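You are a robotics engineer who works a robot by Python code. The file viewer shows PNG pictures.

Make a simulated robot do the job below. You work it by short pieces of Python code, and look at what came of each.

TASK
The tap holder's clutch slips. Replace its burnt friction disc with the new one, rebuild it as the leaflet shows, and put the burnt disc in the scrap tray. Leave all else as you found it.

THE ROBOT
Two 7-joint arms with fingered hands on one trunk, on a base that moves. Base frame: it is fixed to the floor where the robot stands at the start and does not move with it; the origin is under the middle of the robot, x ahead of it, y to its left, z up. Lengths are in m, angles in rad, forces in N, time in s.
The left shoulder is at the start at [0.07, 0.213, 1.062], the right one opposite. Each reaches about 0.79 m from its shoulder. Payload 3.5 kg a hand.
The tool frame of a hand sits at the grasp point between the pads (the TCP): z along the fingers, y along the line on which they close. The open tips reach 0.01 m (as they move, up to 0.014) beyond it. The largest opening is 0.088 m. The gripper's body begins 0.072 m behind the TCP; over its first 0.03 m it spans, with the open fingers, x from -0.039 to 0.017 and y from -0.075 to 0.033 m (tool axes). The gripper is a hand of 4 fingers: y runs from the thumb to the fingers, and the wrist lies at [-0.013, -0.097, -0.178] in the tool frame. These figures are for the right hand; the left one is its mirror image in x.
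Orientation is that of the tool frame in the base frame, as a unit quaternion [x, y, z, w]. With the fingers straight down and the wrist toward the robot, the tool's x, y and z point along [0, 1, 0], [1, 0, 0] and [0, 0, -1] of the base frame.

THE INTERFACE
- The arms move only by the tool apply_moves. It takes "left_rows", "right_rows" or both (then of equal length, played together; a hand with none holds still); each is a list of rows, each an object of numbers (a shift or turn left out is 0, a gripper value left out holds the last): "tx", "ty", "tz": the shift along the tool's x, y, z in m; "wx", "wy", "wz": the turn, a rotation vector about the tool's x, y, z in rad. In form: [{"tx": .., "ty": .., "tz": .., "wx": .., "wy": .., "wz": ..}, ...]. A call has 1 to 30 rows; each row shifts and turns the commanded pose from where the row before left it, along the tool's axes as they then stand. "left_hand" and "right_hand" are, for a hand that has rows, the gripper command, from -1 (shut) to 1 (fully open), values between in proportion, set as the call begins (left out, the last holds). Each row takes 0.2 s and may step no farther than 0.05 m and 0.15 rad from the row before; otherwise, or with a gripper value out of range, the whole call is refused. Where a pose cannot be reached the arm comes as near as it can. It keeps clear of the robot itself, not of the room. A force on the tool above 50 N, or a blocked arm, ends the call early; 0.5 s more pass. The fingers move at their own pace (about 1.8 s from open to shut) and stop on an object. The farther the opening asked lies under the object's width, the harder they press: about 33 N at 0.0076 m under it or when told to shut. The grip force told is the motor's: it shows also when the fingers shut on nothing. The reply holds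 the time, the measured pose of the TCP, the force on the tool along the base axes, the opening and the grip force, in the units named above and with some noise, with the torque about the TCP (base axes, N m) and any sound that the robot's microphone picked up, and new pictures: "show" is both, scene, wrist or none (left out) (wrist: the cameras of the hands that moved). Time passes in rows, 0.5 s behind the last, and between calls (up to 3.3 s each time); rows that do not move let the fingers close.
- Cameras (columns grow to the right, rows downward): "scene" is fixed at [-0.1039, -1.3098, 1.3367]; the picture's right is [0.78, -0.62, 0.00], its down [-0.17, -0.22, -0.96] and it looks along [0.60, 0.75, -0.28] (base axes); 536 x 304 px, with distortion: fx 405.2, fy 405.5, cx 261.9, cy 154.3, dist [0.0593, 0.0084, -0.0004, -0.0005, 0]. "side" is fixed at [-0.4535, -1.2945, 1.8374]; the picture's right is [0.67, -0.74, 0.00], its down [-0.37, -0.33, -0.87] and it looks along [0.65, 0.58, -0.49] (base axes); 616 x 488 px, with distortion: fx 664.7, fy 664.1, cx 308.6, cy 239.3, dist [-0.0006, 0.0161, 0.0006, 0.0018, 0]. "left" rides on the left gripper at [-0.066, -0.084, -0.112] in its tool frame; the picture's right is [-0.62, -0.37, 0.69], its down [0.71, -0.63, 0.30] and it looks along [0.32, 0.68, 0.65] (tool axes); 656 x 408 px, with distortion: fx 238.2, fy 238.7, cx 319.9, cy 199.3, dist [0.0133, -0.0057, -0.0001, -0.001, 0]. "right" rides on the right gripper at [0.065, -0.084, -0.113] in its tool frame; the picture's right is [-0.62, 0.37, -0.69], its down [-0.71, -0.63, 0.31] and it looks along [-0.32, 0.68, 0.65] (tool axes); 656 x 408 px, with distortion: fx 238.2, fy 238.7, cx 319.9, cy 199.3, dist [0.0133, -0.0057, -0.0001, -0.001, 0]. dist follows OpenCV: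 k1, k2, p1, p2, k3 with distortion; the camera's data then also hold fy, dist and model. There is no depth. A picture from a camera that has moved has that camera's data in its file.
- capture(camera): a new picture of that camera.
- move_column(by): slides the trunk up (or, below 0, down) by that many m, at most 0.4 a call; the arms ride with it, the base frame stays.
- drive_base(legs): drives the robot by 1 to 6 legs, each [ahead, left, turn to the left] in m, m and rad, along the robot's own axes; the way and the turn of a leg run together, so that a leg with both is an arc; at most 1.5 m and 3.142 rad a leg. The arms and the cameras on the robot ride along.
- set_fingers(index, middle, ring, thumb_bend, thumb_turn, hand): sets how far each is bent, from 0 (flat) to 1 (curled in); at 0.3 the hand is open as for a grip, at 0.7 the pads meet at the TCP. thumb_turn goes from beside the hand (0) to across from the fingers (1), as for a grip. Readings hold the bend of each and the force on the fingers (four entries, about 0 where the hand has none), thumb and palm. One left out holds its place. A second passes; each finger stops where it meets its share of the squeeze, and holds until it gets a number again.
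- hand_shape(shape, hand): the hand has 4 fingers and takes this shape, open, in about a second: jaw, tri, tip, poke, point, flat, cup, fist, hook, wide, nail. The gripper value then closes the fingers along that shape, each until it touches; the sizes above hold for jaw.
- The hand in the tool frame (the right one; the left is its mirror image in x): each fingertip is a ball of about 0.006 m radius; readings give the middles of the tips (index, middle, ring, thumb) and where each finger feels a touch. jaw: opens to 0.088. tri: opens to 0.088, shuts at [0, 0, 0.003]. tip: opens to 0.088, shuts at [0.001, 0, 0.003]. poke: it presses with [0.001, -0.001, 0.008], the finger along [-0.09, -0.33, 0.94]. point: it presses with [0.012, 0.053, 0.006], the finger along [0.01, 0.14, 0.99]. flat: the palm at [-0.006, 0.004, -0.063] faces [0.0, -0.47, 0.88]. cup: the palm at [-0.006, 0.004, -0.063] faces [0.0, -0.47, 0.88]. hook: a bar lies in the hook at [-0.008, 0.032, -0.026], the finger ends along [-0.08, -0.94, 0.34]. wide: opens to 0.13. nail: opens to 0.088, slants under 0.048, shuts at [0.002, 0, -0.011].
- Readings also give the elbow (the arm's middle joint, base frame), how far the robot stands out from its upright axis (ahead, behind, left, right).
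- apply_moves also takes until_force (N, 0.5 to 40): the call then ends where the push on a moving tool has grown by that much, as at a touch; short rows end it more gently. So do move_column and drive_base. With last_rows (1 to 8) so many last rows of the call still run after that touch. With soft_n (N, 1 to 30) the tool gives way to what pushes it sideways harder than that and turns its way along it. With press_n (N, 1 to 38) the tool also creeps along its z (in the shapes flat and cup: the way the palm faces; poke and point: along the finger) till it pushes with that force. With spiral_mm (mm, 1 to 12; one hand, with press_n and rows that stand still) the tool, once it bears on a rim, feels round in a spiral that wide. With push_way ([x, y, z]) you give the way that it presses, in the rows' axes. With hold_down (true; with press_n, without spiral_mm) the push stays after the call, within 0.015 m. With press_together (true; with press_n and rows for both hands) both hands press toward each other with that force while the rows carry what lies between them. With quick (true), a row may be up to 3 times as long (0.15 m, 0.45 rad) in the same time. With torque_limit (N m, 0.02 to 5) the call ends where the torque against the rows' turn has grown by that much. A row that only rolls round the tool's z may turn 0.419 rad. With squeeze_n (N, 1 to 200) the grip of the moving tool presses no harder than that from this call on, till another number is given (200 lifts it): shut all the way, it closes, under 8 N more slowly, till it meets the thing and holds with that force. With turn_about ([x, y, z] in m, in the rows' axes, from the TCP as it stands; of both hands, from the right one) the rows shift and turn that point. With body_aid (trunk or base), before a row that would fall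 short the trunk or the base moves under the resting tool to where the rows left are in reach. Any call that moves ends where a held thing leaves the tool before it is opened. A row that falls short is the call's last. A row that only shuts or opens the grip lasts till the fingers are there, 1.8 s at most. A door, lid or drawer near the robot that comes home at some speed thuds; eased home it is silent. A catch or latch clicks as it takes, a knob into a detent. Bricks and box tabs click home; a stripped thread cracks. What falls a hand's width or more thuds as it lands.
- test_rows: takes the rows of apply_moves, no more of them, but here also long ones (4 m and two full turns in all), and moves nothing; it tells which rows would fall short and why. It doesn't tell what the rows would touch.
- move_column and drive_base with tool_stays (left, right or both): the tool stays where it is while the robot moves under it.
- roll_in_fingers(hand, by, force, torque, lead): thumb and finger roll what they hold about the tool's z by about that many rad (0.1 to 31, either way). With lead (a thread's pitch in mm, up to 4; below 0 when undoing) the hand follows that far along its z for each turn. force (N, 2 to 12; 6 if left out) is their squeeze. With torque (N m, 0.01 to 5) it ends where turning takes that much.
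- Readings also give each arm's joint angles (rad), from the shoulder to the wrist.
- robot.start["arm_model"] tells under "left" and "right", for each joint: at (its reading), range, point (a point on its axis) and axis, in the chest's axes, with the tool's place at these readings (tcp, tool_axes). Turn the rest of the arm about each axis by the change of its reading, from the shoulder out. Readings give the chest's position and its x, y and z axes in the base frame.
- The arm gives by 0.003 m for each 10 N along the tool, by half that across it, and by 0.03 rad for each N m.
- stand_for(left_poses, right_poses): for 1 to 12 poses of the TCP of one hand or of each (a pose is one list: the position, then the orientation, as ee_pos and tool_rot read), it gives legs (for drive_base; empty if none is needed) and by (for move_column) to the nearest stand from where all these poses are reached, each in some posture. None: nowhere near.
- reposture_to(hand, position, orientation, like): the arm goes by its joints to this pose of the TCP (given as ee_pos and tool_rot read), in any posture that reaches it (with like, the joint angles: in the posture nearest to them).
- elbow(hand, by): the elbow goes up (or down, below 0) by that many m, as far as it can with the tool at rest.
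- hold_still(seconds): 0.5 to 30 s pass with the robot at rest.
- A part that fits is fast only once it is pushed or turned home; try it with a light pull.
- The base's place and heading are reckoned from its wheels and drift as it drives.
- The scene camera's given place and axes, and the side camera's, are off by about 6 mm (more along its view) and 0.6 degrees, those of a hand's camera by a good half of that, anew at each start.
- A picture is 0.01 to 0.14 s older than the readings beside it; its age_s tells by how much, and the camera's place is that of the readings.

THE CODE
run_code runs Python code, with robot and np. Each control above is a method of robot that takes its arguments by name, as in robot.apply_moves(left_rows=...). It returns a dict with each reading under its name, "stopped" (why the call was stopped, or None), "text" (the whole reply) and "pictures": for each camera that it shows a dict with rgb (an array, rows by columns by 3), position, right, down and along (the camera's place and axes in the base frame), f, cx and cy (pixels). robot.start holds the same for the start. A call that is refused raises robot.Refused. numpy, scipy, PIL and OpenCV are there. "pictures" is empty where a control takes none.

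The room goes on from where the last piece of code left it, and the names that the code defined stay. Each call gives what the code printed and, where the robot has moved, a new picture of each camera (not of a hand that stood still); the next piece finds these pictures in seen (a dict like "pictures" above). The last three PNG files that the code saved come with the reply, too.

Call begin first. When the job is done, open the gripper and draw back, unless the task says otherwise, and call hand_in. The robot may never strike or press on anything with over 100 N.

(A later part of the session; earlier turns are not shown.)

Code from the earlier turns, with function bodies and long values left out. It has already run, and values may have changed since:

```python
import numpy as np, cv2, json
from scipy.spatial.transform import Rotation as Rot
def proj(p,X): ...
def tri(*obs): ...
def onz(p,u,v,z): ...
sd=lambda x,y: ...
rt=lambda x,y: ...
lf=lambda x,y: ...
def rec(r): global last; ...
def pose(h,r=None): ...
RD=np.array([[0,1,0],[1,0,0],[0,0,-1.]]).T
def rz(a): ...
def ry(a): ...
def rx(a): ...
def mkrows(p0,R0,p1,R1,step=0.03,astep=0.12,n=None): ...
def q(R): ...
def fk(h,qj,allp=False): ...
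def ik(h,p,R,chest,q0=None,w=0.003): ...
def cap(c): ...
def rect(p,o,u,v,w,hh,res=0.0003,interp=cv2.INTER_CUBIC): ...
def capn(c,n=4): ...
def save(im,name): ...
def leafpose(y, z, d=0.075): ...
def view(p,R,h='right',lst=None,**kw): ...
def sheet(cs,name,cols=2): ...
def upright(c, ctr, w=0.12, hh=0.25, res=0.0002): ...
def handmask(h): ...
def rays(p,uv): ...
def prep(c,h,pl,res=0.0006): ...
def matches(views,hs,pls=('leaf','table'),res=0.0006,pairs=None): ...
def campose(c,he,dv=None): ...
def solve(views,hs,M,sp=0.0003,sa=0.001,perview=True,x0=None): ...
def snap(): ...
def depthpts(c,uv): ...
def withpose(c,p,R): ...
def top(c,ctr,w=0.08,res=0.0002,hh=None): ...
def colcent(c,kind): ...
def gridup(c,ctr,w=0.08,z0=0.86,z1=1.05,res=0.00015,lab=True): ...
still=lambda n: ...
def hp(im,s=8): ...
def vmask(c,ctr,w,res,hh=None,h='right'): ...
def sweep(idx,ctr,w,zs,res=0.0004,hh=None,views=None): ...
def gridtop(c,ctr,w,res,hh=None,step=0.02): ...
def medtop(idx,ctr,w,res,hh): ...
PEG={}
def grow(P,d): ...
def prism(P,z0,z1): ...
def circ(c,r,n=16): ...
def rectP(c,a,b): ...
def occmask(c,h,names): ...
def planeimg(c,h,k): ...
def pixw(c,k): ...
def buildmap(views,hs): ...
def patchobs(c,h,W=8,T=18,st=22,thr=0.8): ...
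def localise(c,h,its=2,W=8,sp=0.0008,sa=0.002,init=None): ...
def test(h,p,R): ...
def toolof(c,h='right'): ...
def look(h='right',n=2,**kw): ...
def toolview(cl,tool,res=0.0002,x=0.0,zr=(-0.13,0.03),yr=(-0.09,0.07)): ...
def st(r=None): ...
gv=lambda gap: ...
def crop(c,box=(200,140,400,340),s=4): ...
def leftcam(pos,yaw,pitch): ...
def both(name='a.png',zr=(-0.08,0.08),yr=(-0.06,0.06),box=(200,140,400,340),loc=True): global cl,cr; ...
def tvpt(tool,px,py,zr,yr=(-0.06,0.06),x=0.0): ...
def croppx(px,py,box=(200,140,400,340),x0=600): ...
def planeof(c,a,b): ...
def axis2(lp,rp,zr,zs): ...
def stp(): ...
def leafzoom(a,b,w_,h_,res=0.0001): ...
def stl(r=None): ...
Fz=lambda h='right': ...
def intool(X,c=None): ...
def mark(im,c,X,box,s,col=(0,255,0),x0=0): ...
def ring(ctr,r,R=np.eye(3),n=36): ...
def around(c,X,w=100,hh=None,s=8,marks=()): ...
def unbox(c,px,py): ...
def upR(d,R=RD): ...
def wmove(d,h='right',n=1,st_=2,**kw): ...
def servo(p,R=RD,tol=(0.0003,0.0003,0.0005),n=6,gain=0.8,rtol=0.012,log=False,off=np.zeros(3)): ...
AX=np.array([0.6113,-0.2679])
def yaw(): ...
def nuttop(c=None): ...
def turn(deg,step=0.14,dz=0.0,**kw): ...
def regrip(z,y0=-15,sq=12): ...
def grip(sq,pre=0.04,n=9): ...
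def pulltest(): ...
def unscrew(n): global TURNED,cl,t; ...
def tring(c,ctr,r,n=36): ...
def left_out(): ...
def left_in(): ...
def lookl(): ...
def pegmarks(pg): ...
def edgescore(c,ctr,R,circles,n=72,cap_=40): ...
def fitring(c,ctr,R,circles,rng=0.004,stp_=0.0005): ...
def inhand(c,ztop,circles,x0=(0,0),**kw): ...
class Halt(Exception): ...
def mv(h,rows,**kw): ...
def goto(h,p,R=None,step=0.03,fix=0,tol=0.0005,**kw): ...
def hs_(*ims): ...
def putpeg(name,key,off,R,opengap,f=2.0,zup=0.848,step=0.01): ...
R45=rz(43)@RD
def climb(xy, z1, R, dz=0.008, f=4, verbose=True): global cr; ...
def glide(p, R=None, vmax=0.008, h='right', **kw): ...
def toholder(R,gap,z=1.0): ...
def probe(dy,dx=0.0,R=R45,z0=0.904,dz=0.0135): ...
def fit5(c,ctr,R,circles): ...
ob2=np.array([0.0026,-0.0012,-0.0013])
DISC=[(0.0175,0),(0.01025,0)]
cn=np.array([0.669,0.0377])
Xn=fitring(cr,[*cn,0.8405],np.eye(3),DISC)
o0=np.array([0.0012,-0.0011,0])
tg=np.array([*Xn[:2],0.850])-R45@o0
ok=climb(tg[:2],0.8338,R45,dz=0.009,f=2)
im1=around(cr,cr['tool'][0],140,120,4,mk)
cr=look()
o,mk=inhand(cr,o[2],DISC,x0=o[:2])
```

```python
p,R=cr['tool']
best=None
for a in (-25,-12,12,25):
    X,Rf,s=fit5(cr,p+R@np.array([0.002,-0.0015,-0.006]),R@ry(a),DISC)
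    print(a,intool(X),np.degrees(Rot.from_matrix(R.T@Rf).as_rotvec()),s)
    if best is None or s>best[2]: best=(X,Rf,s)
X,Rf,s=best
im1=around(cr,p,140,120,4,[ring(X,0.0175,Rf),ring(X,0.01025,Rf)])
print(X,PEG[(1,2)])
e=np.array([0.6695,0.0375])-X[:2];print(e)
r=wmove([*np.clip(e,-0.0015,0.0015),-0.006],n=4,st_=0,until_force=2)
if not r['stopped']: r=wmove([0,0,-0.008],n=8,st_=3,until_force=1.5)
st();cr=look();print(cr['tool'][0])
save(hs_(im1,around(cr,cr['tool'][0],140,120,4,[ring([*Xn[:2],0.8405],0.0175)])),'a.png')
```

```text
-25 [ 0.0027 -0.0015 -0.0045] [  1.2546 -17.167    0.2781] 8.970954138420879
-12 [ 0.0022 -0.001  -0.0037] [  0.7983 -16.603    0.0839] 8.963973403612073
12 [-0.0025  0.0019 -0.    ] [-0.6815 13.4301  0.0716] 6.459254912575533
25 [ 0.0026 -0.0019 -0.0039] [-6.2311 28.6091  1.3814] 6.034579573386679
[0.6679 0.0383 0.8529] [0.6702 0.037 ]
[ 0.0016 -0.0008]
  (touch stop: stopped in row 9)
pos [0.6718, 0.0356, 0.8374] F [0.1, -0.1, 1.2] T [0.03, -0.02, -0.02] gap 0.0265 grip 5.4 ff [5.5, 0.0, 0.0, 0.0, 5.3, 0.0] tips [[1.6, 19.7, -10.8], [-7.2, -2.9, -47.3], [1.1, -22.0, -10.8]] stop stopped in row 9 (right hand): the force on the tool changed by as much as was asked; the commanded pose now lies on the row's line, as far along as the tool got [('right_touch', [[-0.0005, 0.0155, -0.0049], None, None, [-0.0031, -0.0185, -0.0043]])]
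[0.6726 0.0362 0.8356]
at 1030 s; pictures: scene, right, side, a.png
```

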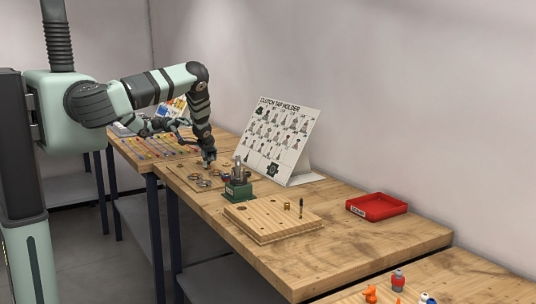

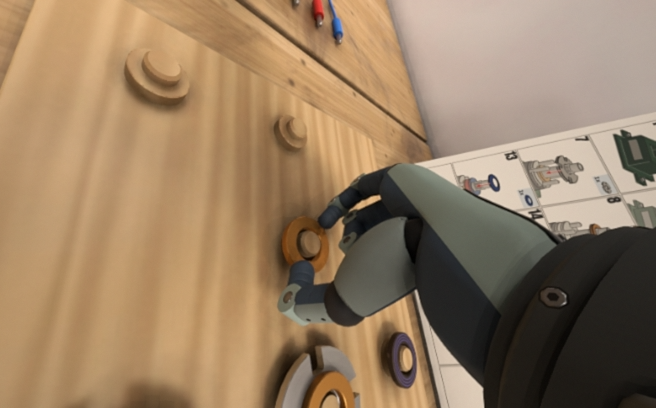

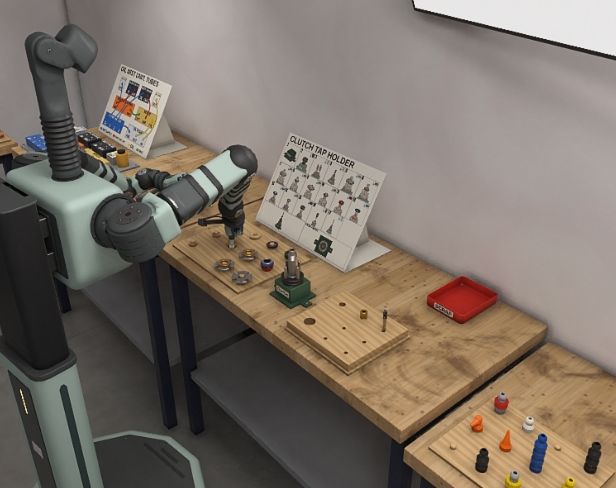

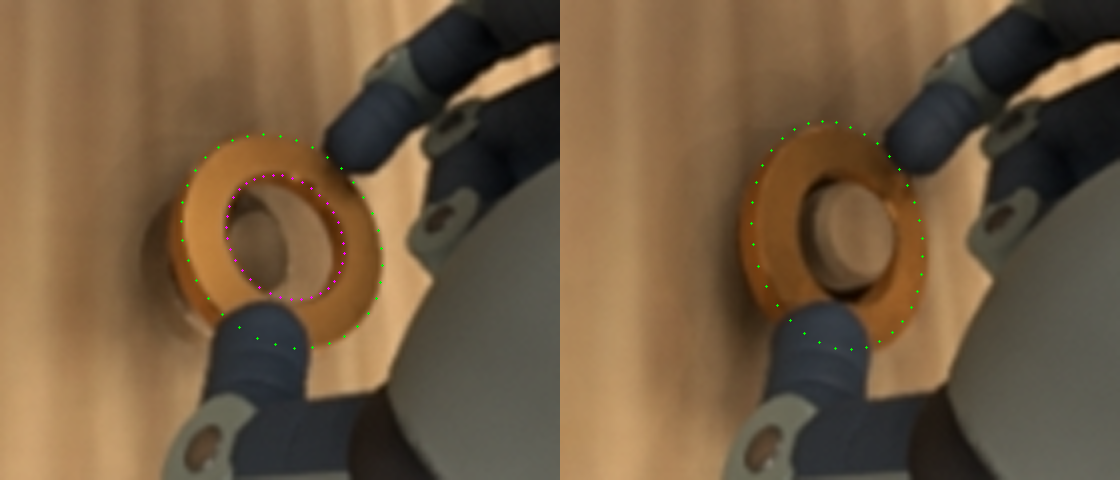

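```python
mv('right',still(6),right_hand=gv(0.046));wmove([0,0,0.045],n=4)
rec(robot.hand_shape(shape='tri',hand='right'))
mv('right',still(6),right_hand=gv(0.047));st()
cr=look();Xn=fitring(cr,[*Xn[:2],0.8405],np.eye(3),DISC);print(Xn,cr['tool'][0],cr['inf'])
im1=around(cr,Xn,140,120,4,[ring(Xn,0.0175),ring(Xn,0.01025)])
o0=np.array([-0.0005,0.0003,0])
tg=np.array([*Xn[:2],0.858])-R45@o0
goto('right',tg,R45,step=0.008,until_force=2)
c=servo(tg,R45,tol=(0.0005,0.0005,0.001),n=3)
Xn=fitring(c,[*Xn[:2],0.8405],np.eye(3),DISC);print(Xn)
tg=np.array([*Xn[:2],0.858])-R45@o0
ok=climb(tg[:2],0.8413,R45,dz=0.009,f=2)
print(ok,intool(Xn,cr))
save(hs_(im1,around(cr,Xn,140,120,4,[ring(Xn,0.0175),ring(Xn,0.01025)])),'a.png');st()
```

```text
pos [0.671, 0.0368, 0.8809] F [-0.02, 0.07, 0.16] T [0.01, 0.02, 0.01] gap 0.0475 grip 0.1 ff [0.0, 0.0, 0.0, 0.1, 0.1, 0.1] tips [[6.9, 30.0, 4.3], [-7.6, 29.3, 3.0], [-0.5, -29.7, 3.0]] stop None []
[0.6694 0.0367 0.8405] [0.6717 0.0371 0.881 ] {'n': 146, 'sd': 0.42, 'rms': 0.049, 'd': array([-0.5, -0.1, -0.5, -1.4,  0.1,  0.2])}
servo 3 err mm [-0.56  0.15 -0.31] mrad [-1. -1. -0.] sd 0.47
[0.6698 0.0366 0.8405]
   at [669.4  36.7 858.3] F [0.19, -0.35, 0.01] gap 0.0475
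   at [670.5  36.6 849.6] F [-0.02, 0.32, 0.04] gap 0.0475
   at [668.6  35.8 840.6] F [0.33, -0.29, 0.26] gap 0.0475
True [-0.0003  0.0014  0.0001]
pos [0.6686, 0.036, 0.8415] F [0.33, -0.29, 0.26] T [-0.03, -0.02, -0.01] gap 0.0475 grip 0.0 ff [0.1, 0.1, 0.0, 0.0, 0.0, 0.0] tips [[6.9, 30.0, 4.3], [-7.6, 29.3, 3.0], [-0.5, -29.7, 3.0]] stop None []
at 1044 s; pictures: scene, right, side, a.png
```

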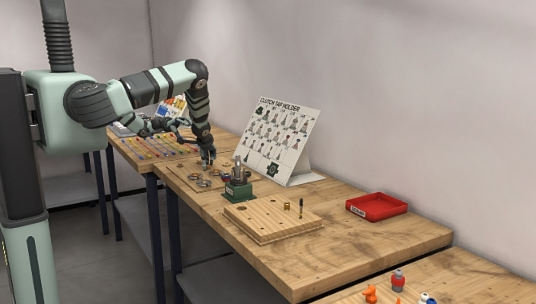

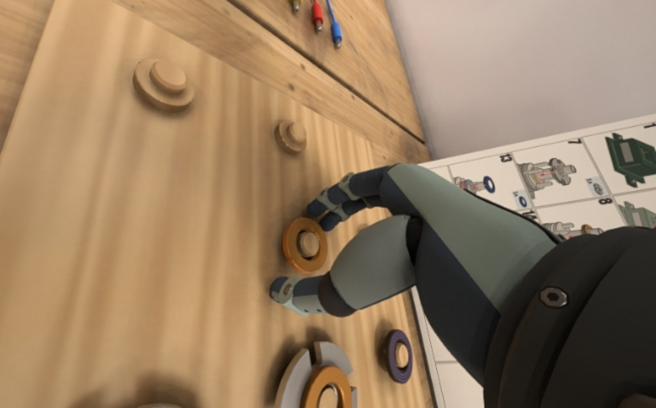

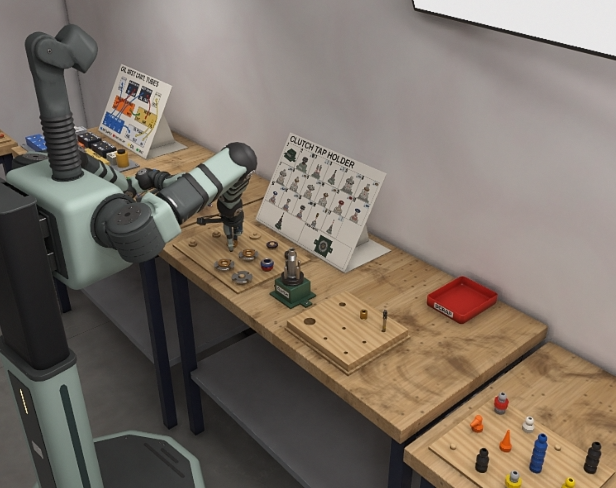

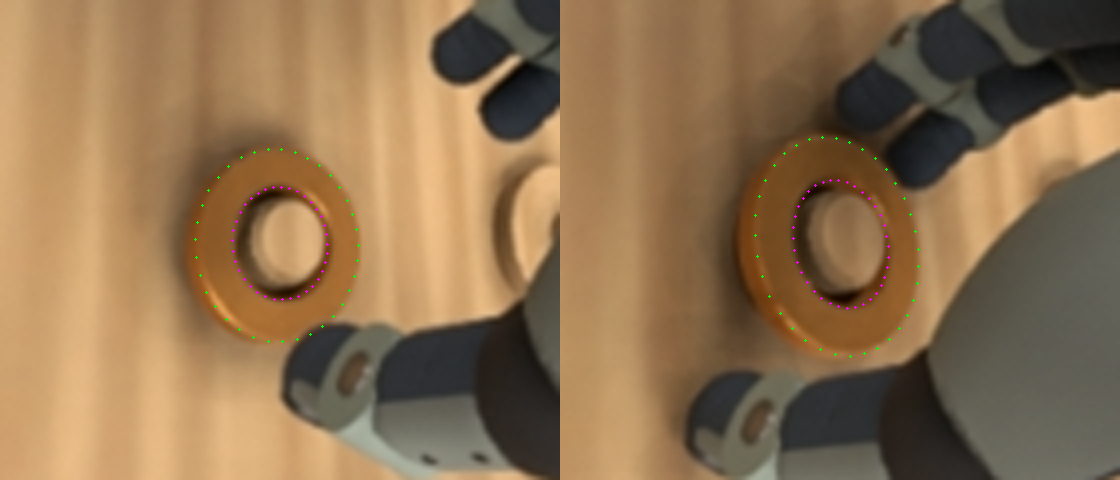

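```python
wmove([0.0005,0.0005,0.0008],st_=2);cr=look();print(cr['tool'][0],intool(Xn,cr))
mv('right',still(9),right_hand=-1,squeeze_n=6);st()
cr=look();zt=intool(Xn,cr)[2];o,mk=inhand(cr,zt,DISC);print(o)
im1=around(cr,cr['tool'][0],140,120,4,mk)
wmove([0,0,0.012],n=6,st_=3);st()
cr=look();p,R=cr['tool'];X,Rf,s=fit5(cr,p+R@o,R,DISC);print(intool(X),np.degrees(Rot.from_matrix(R.T@Rf).as_rotvec()),s,p)
o,mk=inhand(cr,o[2],DISC,x0=o[:2]);print(o)
save(hs_(im1,around(cr,cr['tool'][0],140,120,4,mk)),'a.png')
```

```text
[0.6691 0.0364 0.8418] [-0.0004  0.0007  0.0013]
pos [0.6693, 0.0364, 0.842] F [0.34, 0.17, 0.03] T [-0.02, 0.0, -0.01] gap 0.0289 grip 6.5 ff [3.1, 2.6, 0.0, 0.0, 4.9, 0.0] tips [[6.6, 20.4, 4.1], [-7.5, 20.0, 3.4], [0.0, -21.9, 3.2]] stop None [('right_touch', [[0.0057, 0.0173, 0.0043], [-0.0046, 0.0158, 0.0037], None, [0.0001, -0.0166, 0.0031]])]
[ 0.0005 -0.0006  0.0013]
pos [0.6687, 0.0374, 0.8537] F [0.17, -0.1, -0.37] T [0.0, 0.04, 0.02] gap 0.0273 grip 6.0 ff [3.1, 2.6, 0.0, 0.0, 5.6, 0.0] tips [[6.6, 20.4, 4.1], [-7.5, 20.0, 3.4], [2.4, -21.8, 3.4]] stop None [('right_touch', [[0.004, 0.0171, 0.004], [-0.0058, 0.016, 0.0026], None, [0.001, -0.0166, 0.0029]])]
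[-0.0009  0.0014  0.005 ] [-1.4436 -4.5519  0.    ] 7.679464858622788 [0.668  0.0369 0.8528]
[ 0.0008 -0.0013  0.0013]
at 1049 s; pictures: scene, right, side, a.png
```

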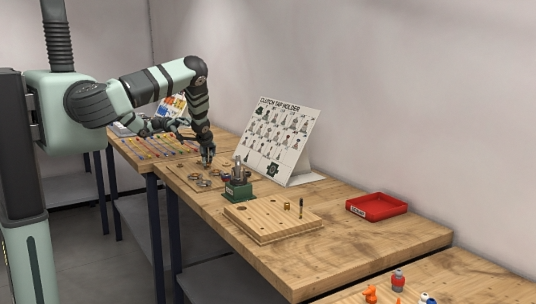

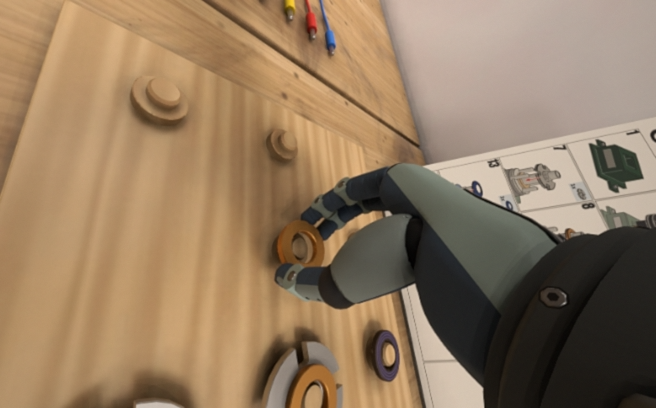

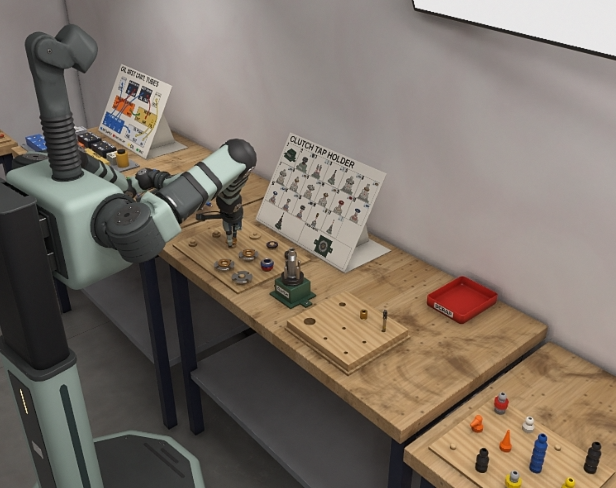

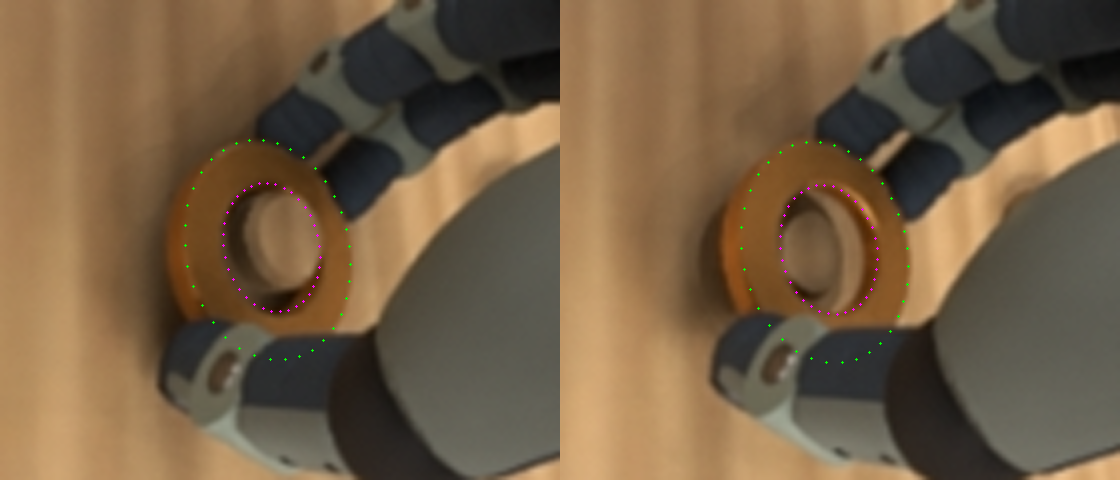

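```python
on=o.copy()
glide([0.668,0.037,0.876],R45,vmax=0.005)
glide([0.5645,-0.1215,0.876],R45,vmax=0.014);st()
cr=look();print(cr['tool'][0],cr['inf'])
o,mk=inhand(cr,on[2],DISC,x0=on[:2]);print(o)
P5=np.array([0.5645,-0.1215,0.8405])
X5=fitring(cr,P5,np.eye(3),[(0.02875,0),(0.01025,0)]);print(X5)
im1=around(cr,X5,160,140,5,[ring(X5,0.02875,n=60),ring(X5,0.01025)]+mk)
save(hs_(im1,gridtop(cr,X5,0.08,0.000115,step=0.01)),'a.png')
```

```text
pos [0.5639, -0.1214, 0.8775] F [0.02, 0.11, -0.05] T [0.02, 0.01, -0.01] gap 0.0272 grip 6.1 ff [2.8, 2.7, 0.1, 0.0, 5.0, 0.0] tips [[6.6, 20.4, 4.1], [-8.0, 20.1, 3.7], [0.8, -22.0, 3.0]] stop None [('right_touch', [[0.0047, 0.0155, 0.0044], [-0.006, 0.0167, 0.0044], None, [0.0002, -0.0184, 0.0031]])]
[ 0.5652 -0.1216  0.8776] {'n': 705, 'sd': 0.35, 'rms': 0.083, 'd': array([ 0.6, -0.4, -1. , -0.2,  0.6,  0. ])}
[ 0.0004 -0.0017  0.0013]
[ 0.5636 -0.1218  0.8405]
at 1056 s; pictures: scene, right, side, a.png
```

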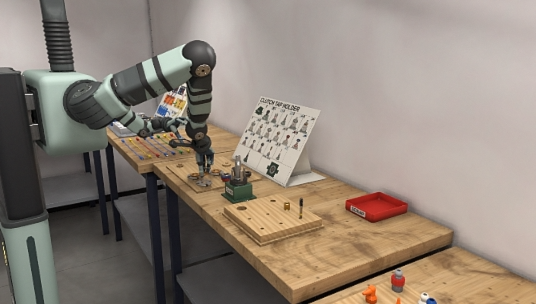

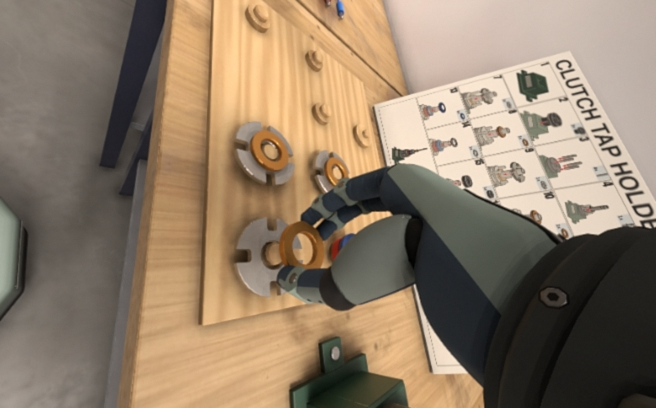

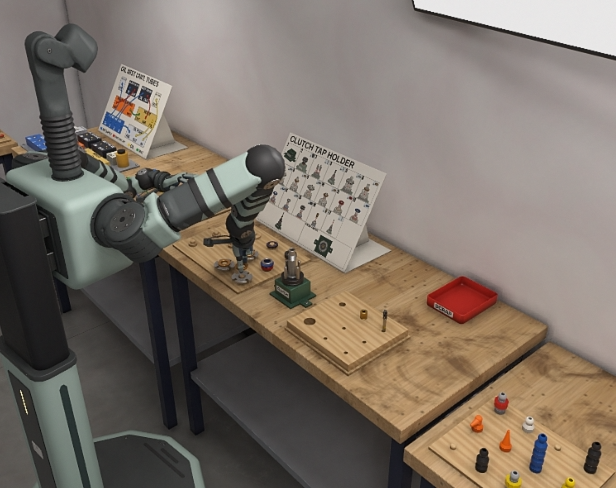

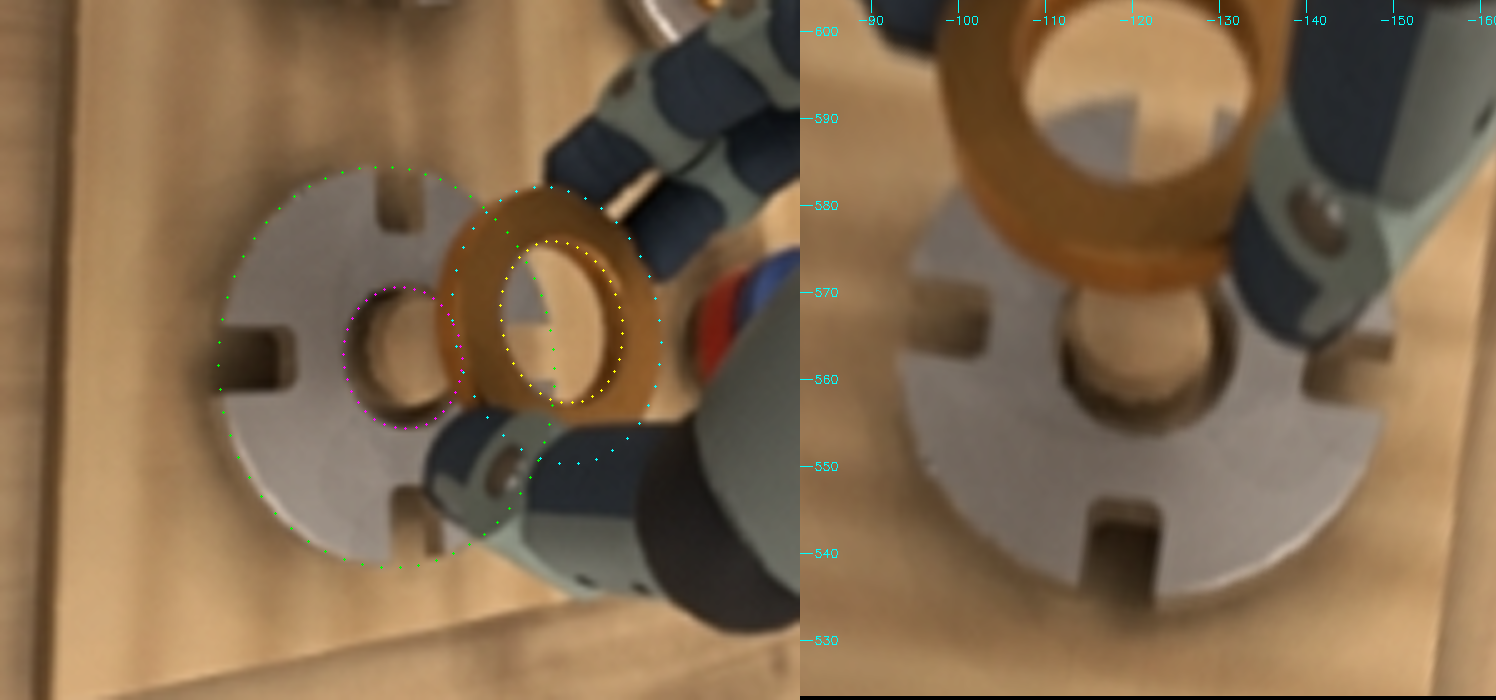

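```python
on=np.array([0.0005,-0.0015,0.0013])
tg=np.array([*X5[:2],0.858])-R45@(on*[1,1,0])
glide(tg,R45,vmax=0.004,until_force=2)
c=servo(tg,R45,tol=(0.0004,0.0004,0.001),n=4)
o,mk=inhand(c,on[2],DISC,x0=on[:2]);print(o);on=o
tg=np.array([*X5[:2],0.8527])-R45@(on*[1,1,0])
ok=climb(tg[:2],0.8530,R45,dz=0.004,f=1.5)
cr=servo(tg,R45,tol=(0.0003,0.0003,0.0005),n=5)
o,mk=inhand(cr,on[2],DISC,x0=on[:2]);print(o,cr['tool'][0]+cr['tool'][1]@o);st()
im1=around(cr,X5,160,140,5,[ring(X5,0.02875,n=60),ring(X5,0.01025)]+mk)
save(im1,'a.png')
```

```text
servo 4 err mm [0.19 0.66 0.38] mrad [-1. -3.  0.] sd 0.34
[-0.0005 -0.0018  0.0013]
   at [ 564.8 -121.8  857.6] F [0.0, 0.2, -0.17] gap 0.0289
   at [ 564.5 -120.3  854.2] F [-0.38, 0.24, -0.34] gap 0.0289
   at [ 565.  -119.4  852.7] F [0.08, -0.35, -0.09] gap 0.0286
servo 2 err mm [ 0.18 -0.01 -0.25] mrad [-1. -2.  1.] sd 0.35
[-0.     -0.0018  0.0013] [ 0.5631 -0.1214  0.8517]
pos [0.5634, -0.1199, 0.8526] F [0.12, 0.33, -0.16] T [-0.02, 0.01, 0.02] gap 0.0292 grip 5.3 ff [2.1, 2.5, 0.1, 0.1, 4.1, 0.0] tips [[7.3, 20.5, 2.8], [-8.6, 20.1, 2.7], [0.4, -23.2, 3.1]] stop None [('right_touch', [[0.0053, 0.0155, 0.0026], [-0.0066, 0.0163, 0.0029], None, [0.0002, -0.0178, 0.0027]])]
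at 1065 s; pictures: scene, right, side, a.png
```

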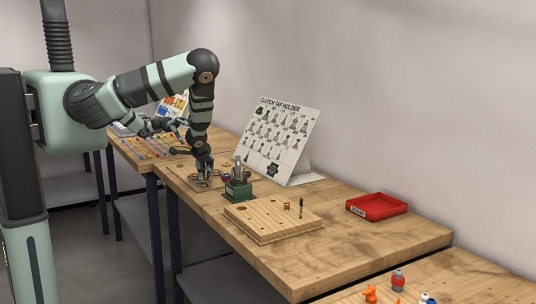

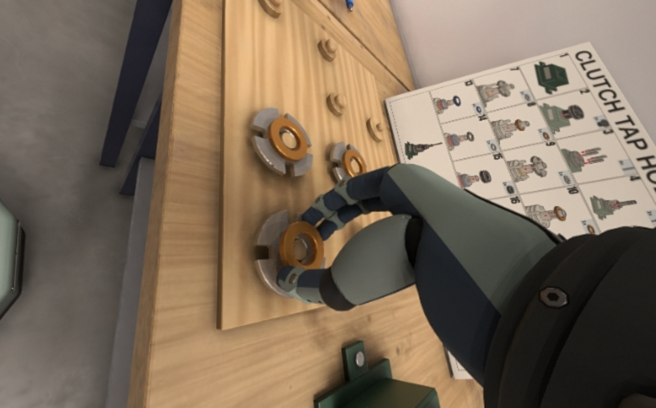

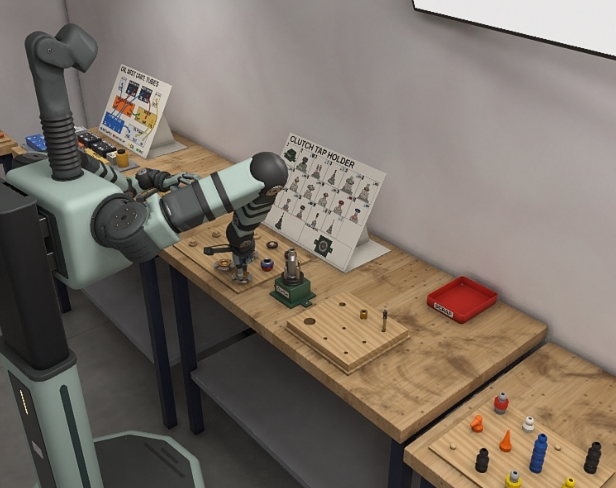

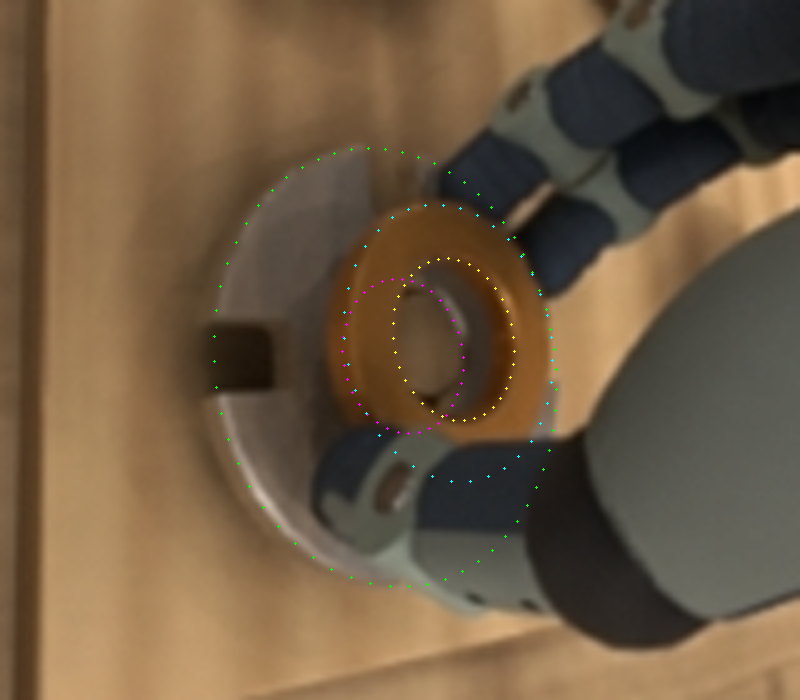

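```python
wmove([0.0003,-0.0003,-0.0007],st_=2,until_force=1.2)
mv('right',still(6),right_hand=gv(0.046));st()
wmove([0,0,0.02],n=4)
mv('right',still(6),right_hand=gv(0.08))
cr=look();print(cr['tool'][0])
X6=fitring(cr,[*X5[:2],0.8455],np.eye(3),DISC);X5b=fitring(cr,X5,np.eye(3),[(0.02875,0)]);print(X6,X5b)
im1=around(cr,X5,160,140,5,[ring(X5b,0.02875,n=60),ring(X6,0.0175),ring(X6,0.01025)])
save(hs_(im1,gridtop(cr,X5,0.08,0.000115,step=0.01)),'a.png')
```

```text
pos [0.5636, -0.1207, 0.8525] F [0.03, 0.09, -0.01] T [0.04, -0.02, 0.01] gap 0.0458 grip 0.1 ff [0.0, 0.0, 0.0, 0.0, 0.0, 0.1] tips [[7.8, 29.0, 2.8], [-7.8, 28.4, 2.9], [0.9, -29.6, 2.0]] stop None []
[ 0.5642 -0.1205  0.872 ]
[ 0.5638 -0.1219  0.8455] [ 0.5633 -0.1216  0.8405]
at 1071 s; pictures: scene, right, side, a.png
```

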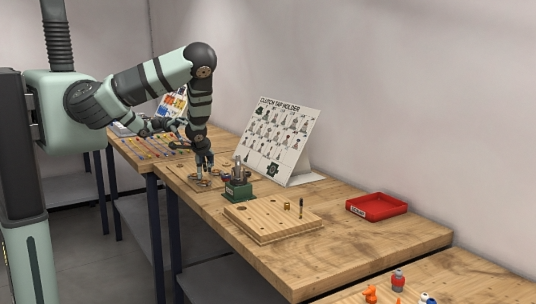

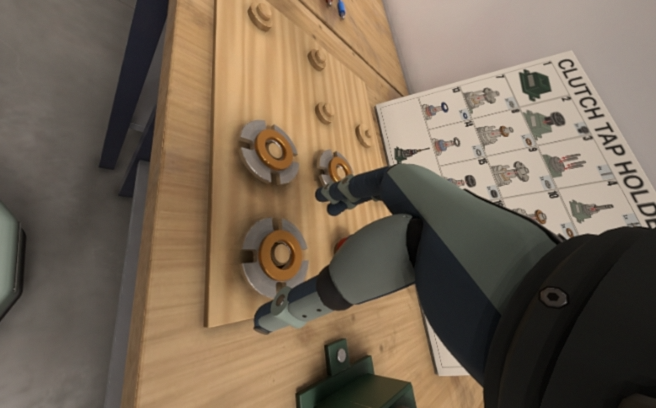

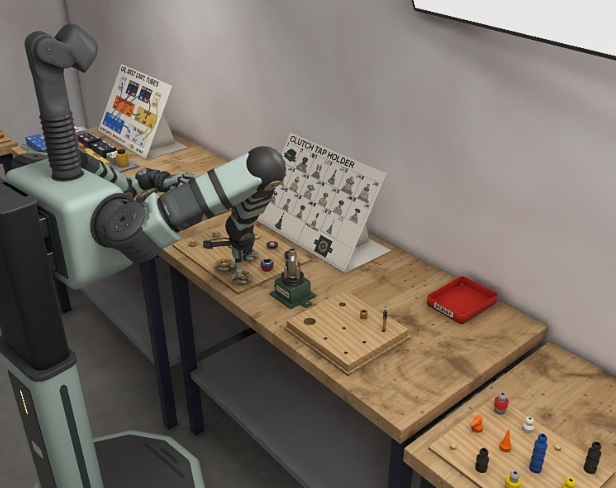

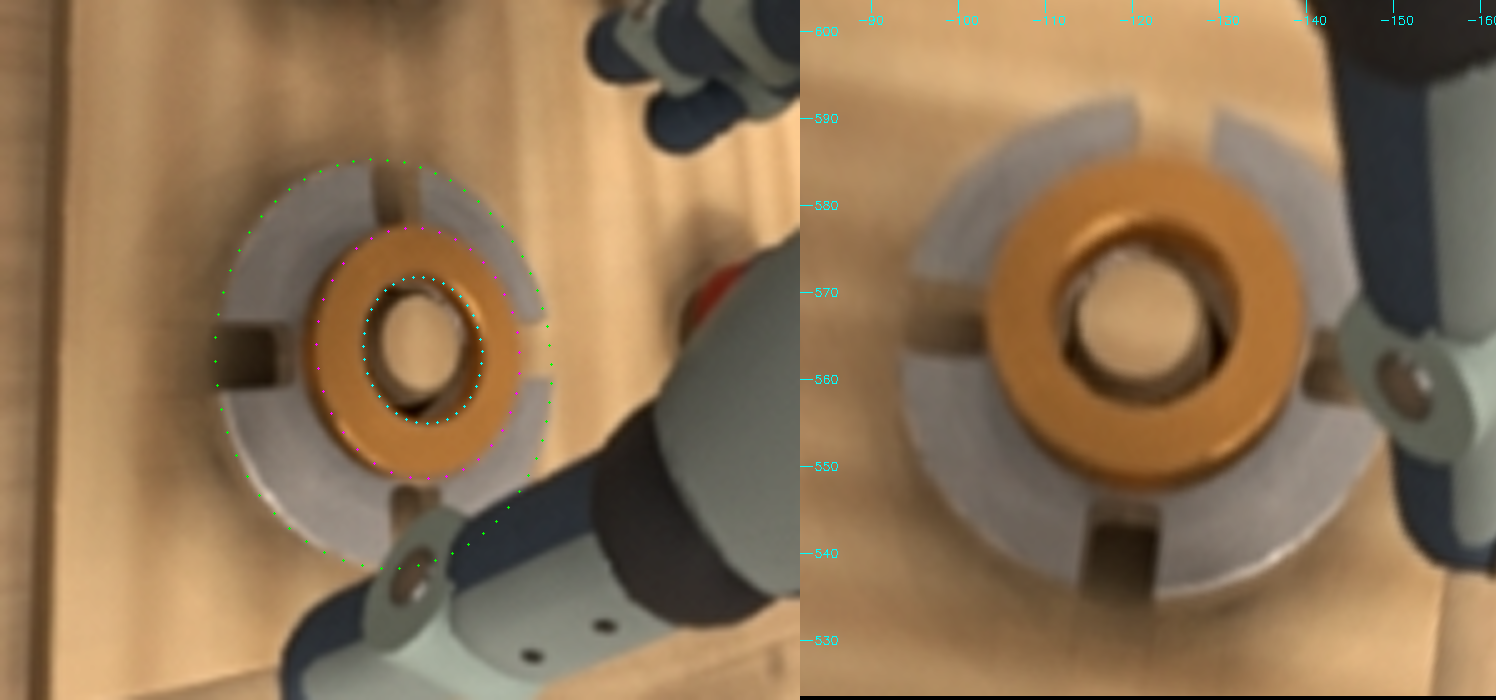

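```python
toholder(R45,0.08,z=0.99)
goto('right',[*AX,0.955],R45,step=0.01,until_force=3)
cr=look();cl=lookl();print(cr['tool'][0],cr['inf'],cl['inf'])
a=gridtop(cr,[*AX,0.920],0.08,0.00012,step=0.01)
b=gridtop(cr,[*AX,0.964],0.04,0.00006,step=0.01)
save(hs_(a,b),'a.png')
save(gridup(cl,AX,0.09,0.87,0.98,0.00013),'b.png')
```

```text
[ 0.6111 -0.265   0.9565] {'n': 922, 'sd': 0.2, 'rms': 0.097, 'd': array([ 0.9,  1.1, -0.8, -0.8, -0.8,  0.9])} {'n': 216, 'sd': 0.26, 'rms': 0.06, 'd': array([ 0.2,  0.5, -0.9,  0.6,  1.5,  0.7])}
at 1082 s; pictures: scene, right, left, side, a.png, b.png
```

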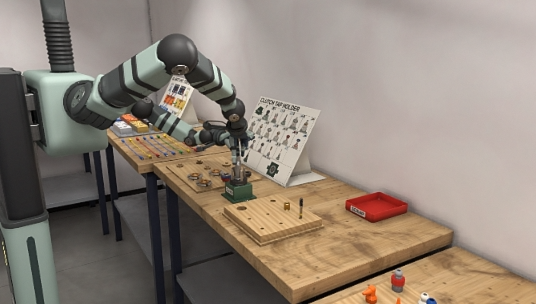

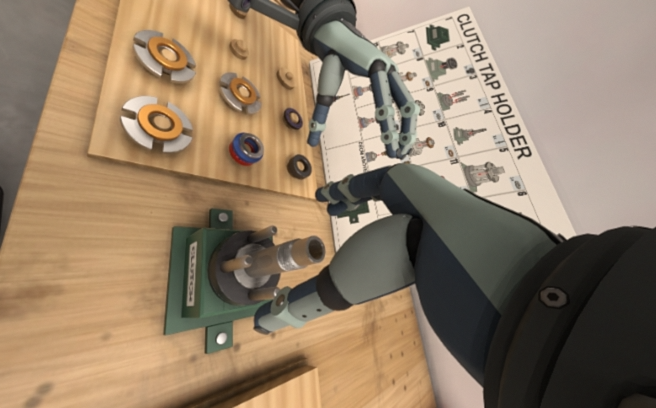

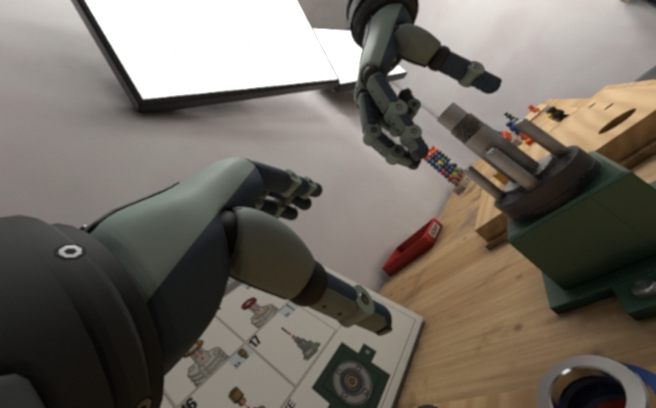

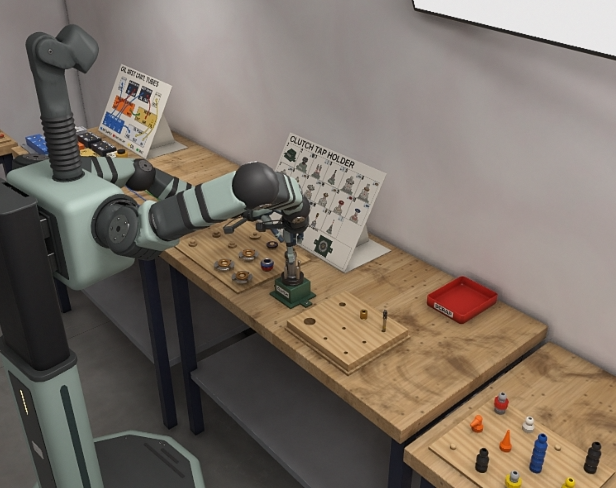

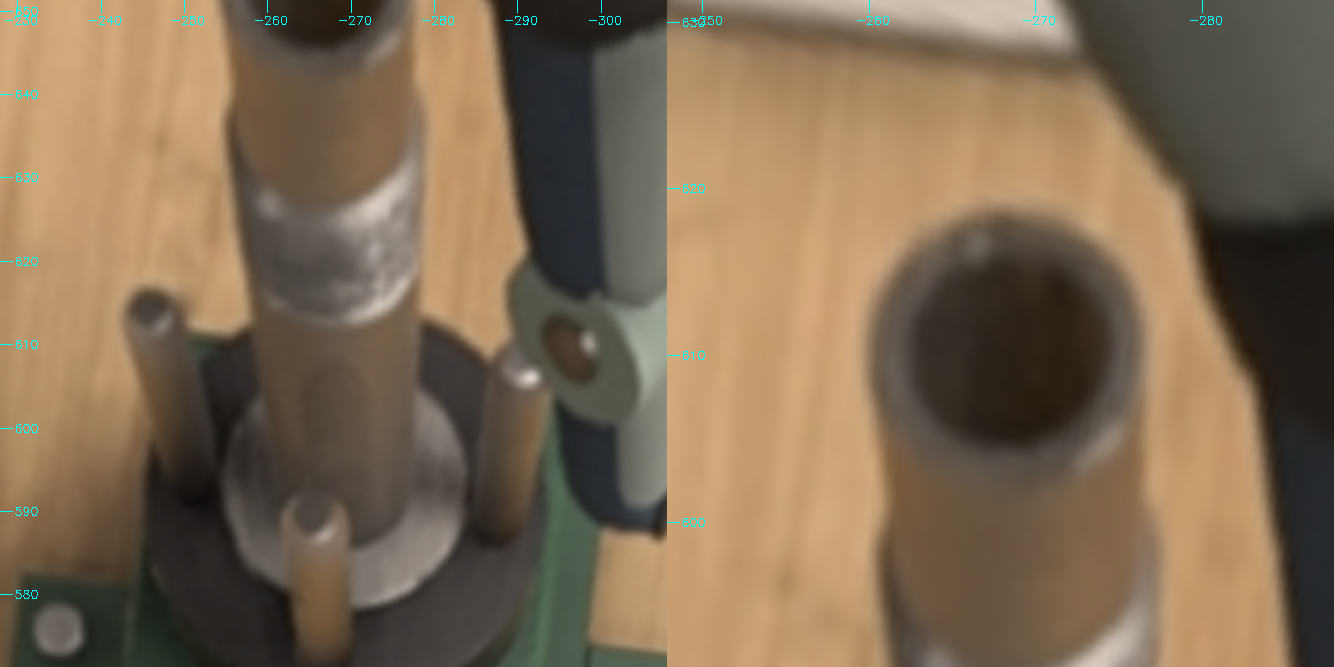

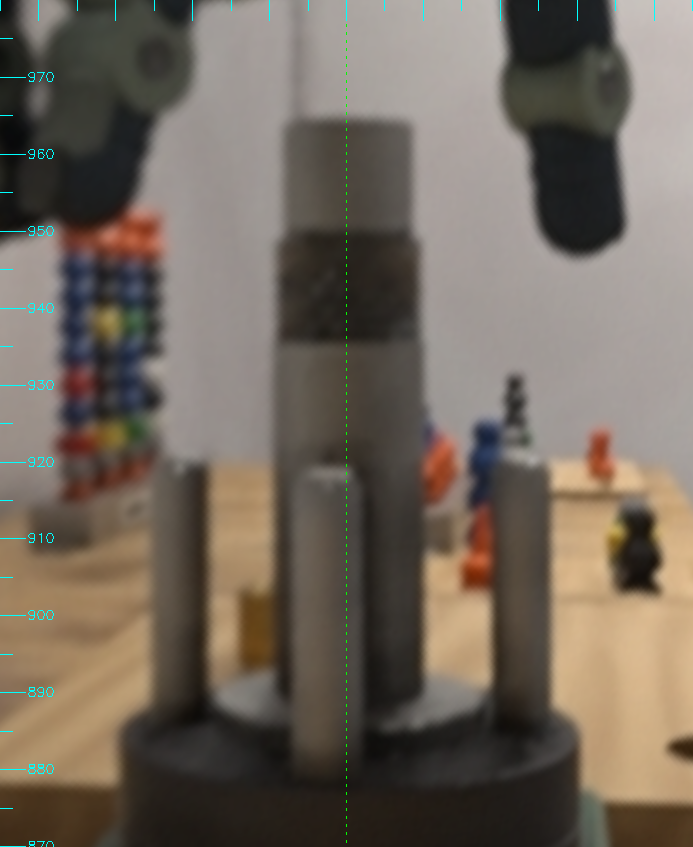

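```python
goto('right',[*AX,0.958],rz(5)@RD,step=0.01,until_force=3)
c2=look();print(c2['tool'][0],c2['inf'])
a=gridtop(c2,[*AX,0.920],0.08,0.00012,step=0.01)
goto('right',[*AX,0.958],rz(75)@RD,step=0.01,until_force=3)
c3=look();print(c3['tool'][0],c3['inf'])
b=gridtop(c3,[*AX,0.920],0.08,0.00012,step=0.01)
save(hs_(a,b),'a.png')
goto('right',[*AX,0.995],R45,step=0.01)
```

```text
[ 0.6117 -0.2689  0.9564] {'n': 610, 'sd': 0.23, 'rms': 0.055, 'd': array([ 0.9, -0.3, -1.2, -0.4,  0.8,  2. ])}
[ 0.611  -0.2669  0.9565] {'n': 351, 'sd': 0.3, 'rms': 0.21, 'd': array([ 0.1, -0.6,  0.3, -1.2, -1. ,  1.1])}
at 1089 s; pictures: scene, right, side, a.png
```

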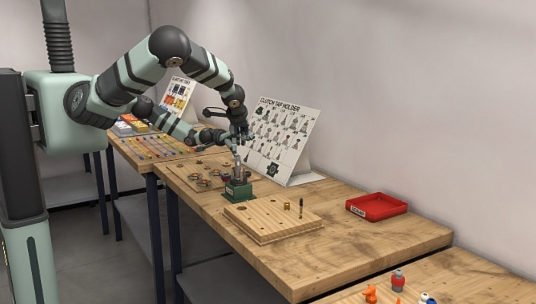

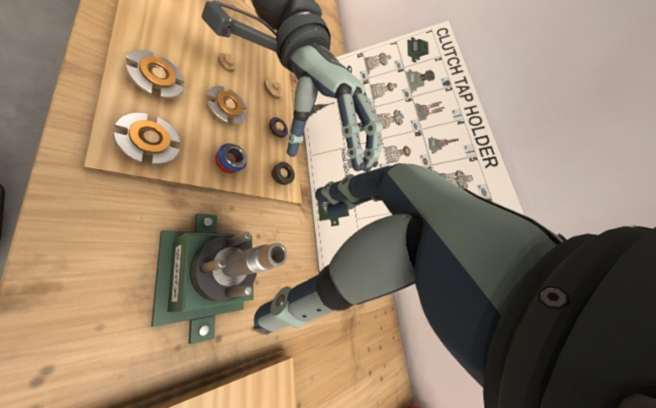

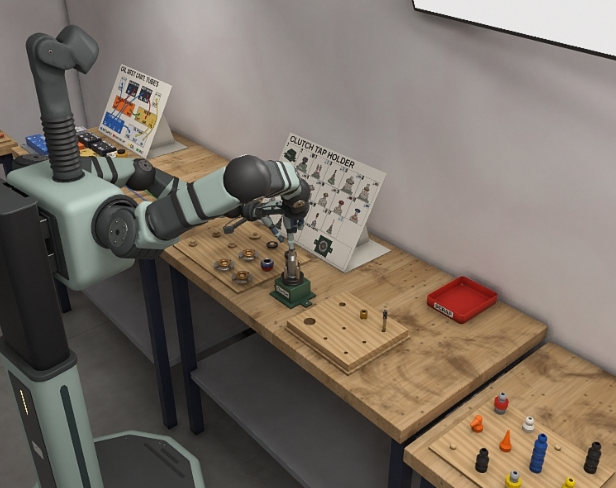

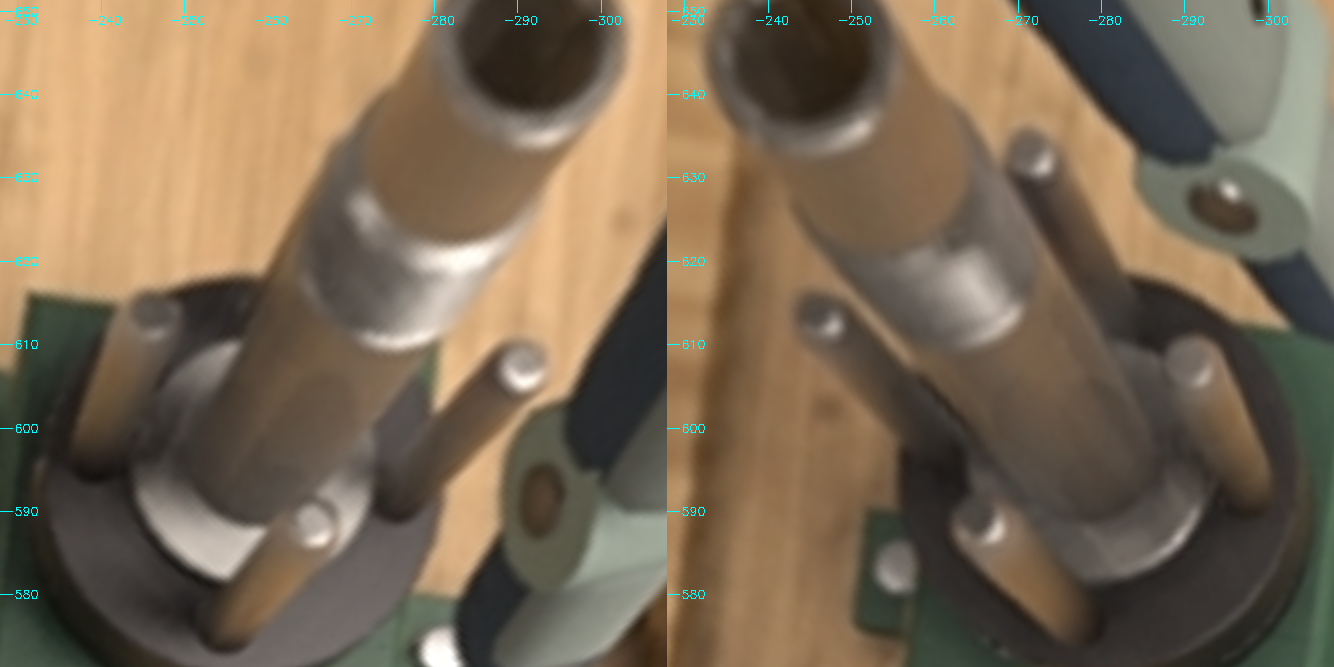

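```python
AXH=np.array([0.6106,-0.2682]);PINA=-7.8
def fetch(ctr,z,R,gap,o0=(-0.0005,0.0),zd=0.8455,circ=DISC,zap=0.872):
    global cr
    p0=pose('right')[0]
    goto('right',[*ctr[:2],max(p0[2],zap)],R,step=0.025,right_hand=gv(gap))
    goto('right',[*ctr[:2],zap],R,step=0.02)
    cr=look();X=fitring(cr,[*ctr[:2],zd],np.eye(3),circ,rng=0.003);print('part at',X,cr['inf']['sd'])
    tg=np.array([*X[:2],z])-R@np.array([*o0,0])
    ok=climb(tg[:2],z+0.001,R,dz=0.011,f=2,verbose=False)
    if not ok: raise Halt('touch on the way down')
    cr=servo(tg,R,tol=(0.0006,0.0006,0.0005),n=4)
    X=fitring(cr,X,np.eye(3),circ,rng=0.002);print('part in tool',intool(X,cr))
    return X
left_out()
X6=fetch(X6,0.8415,R45,0.072);st()
save(around(cr,X6,180,160,4,[ring(X6,0.0175),ring(X6,0.01025),ring(X6-[0,0,0.005],0.02875,n=60)]),'a.png')
```

```text
part at [ 0.5637 -0.1219  0.8455] 0.4
servo 1 err mm [-0.07  0.56 -0.1 ] mrad [-2. -3. -0.] sd 0.35
part in tool [-0.0001  0.0003 -0.0039]
pos [0.5623, -0.121, 0.8415] F [0.05, 0.24, -0.23] T [0.02, -0.03, 0.01] gap 0.0727 grip 0.1 ff [0.0, 0.0, 0.0, 0.1, 0.0, 0.0] tips [[8.4, 42.4, 3.6], [-7.9, 42.3, 3.1], [0.7, -43.5, 2.8]] stop None []
at 1105 s; pictures: scene, right, left, side, a.png
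```

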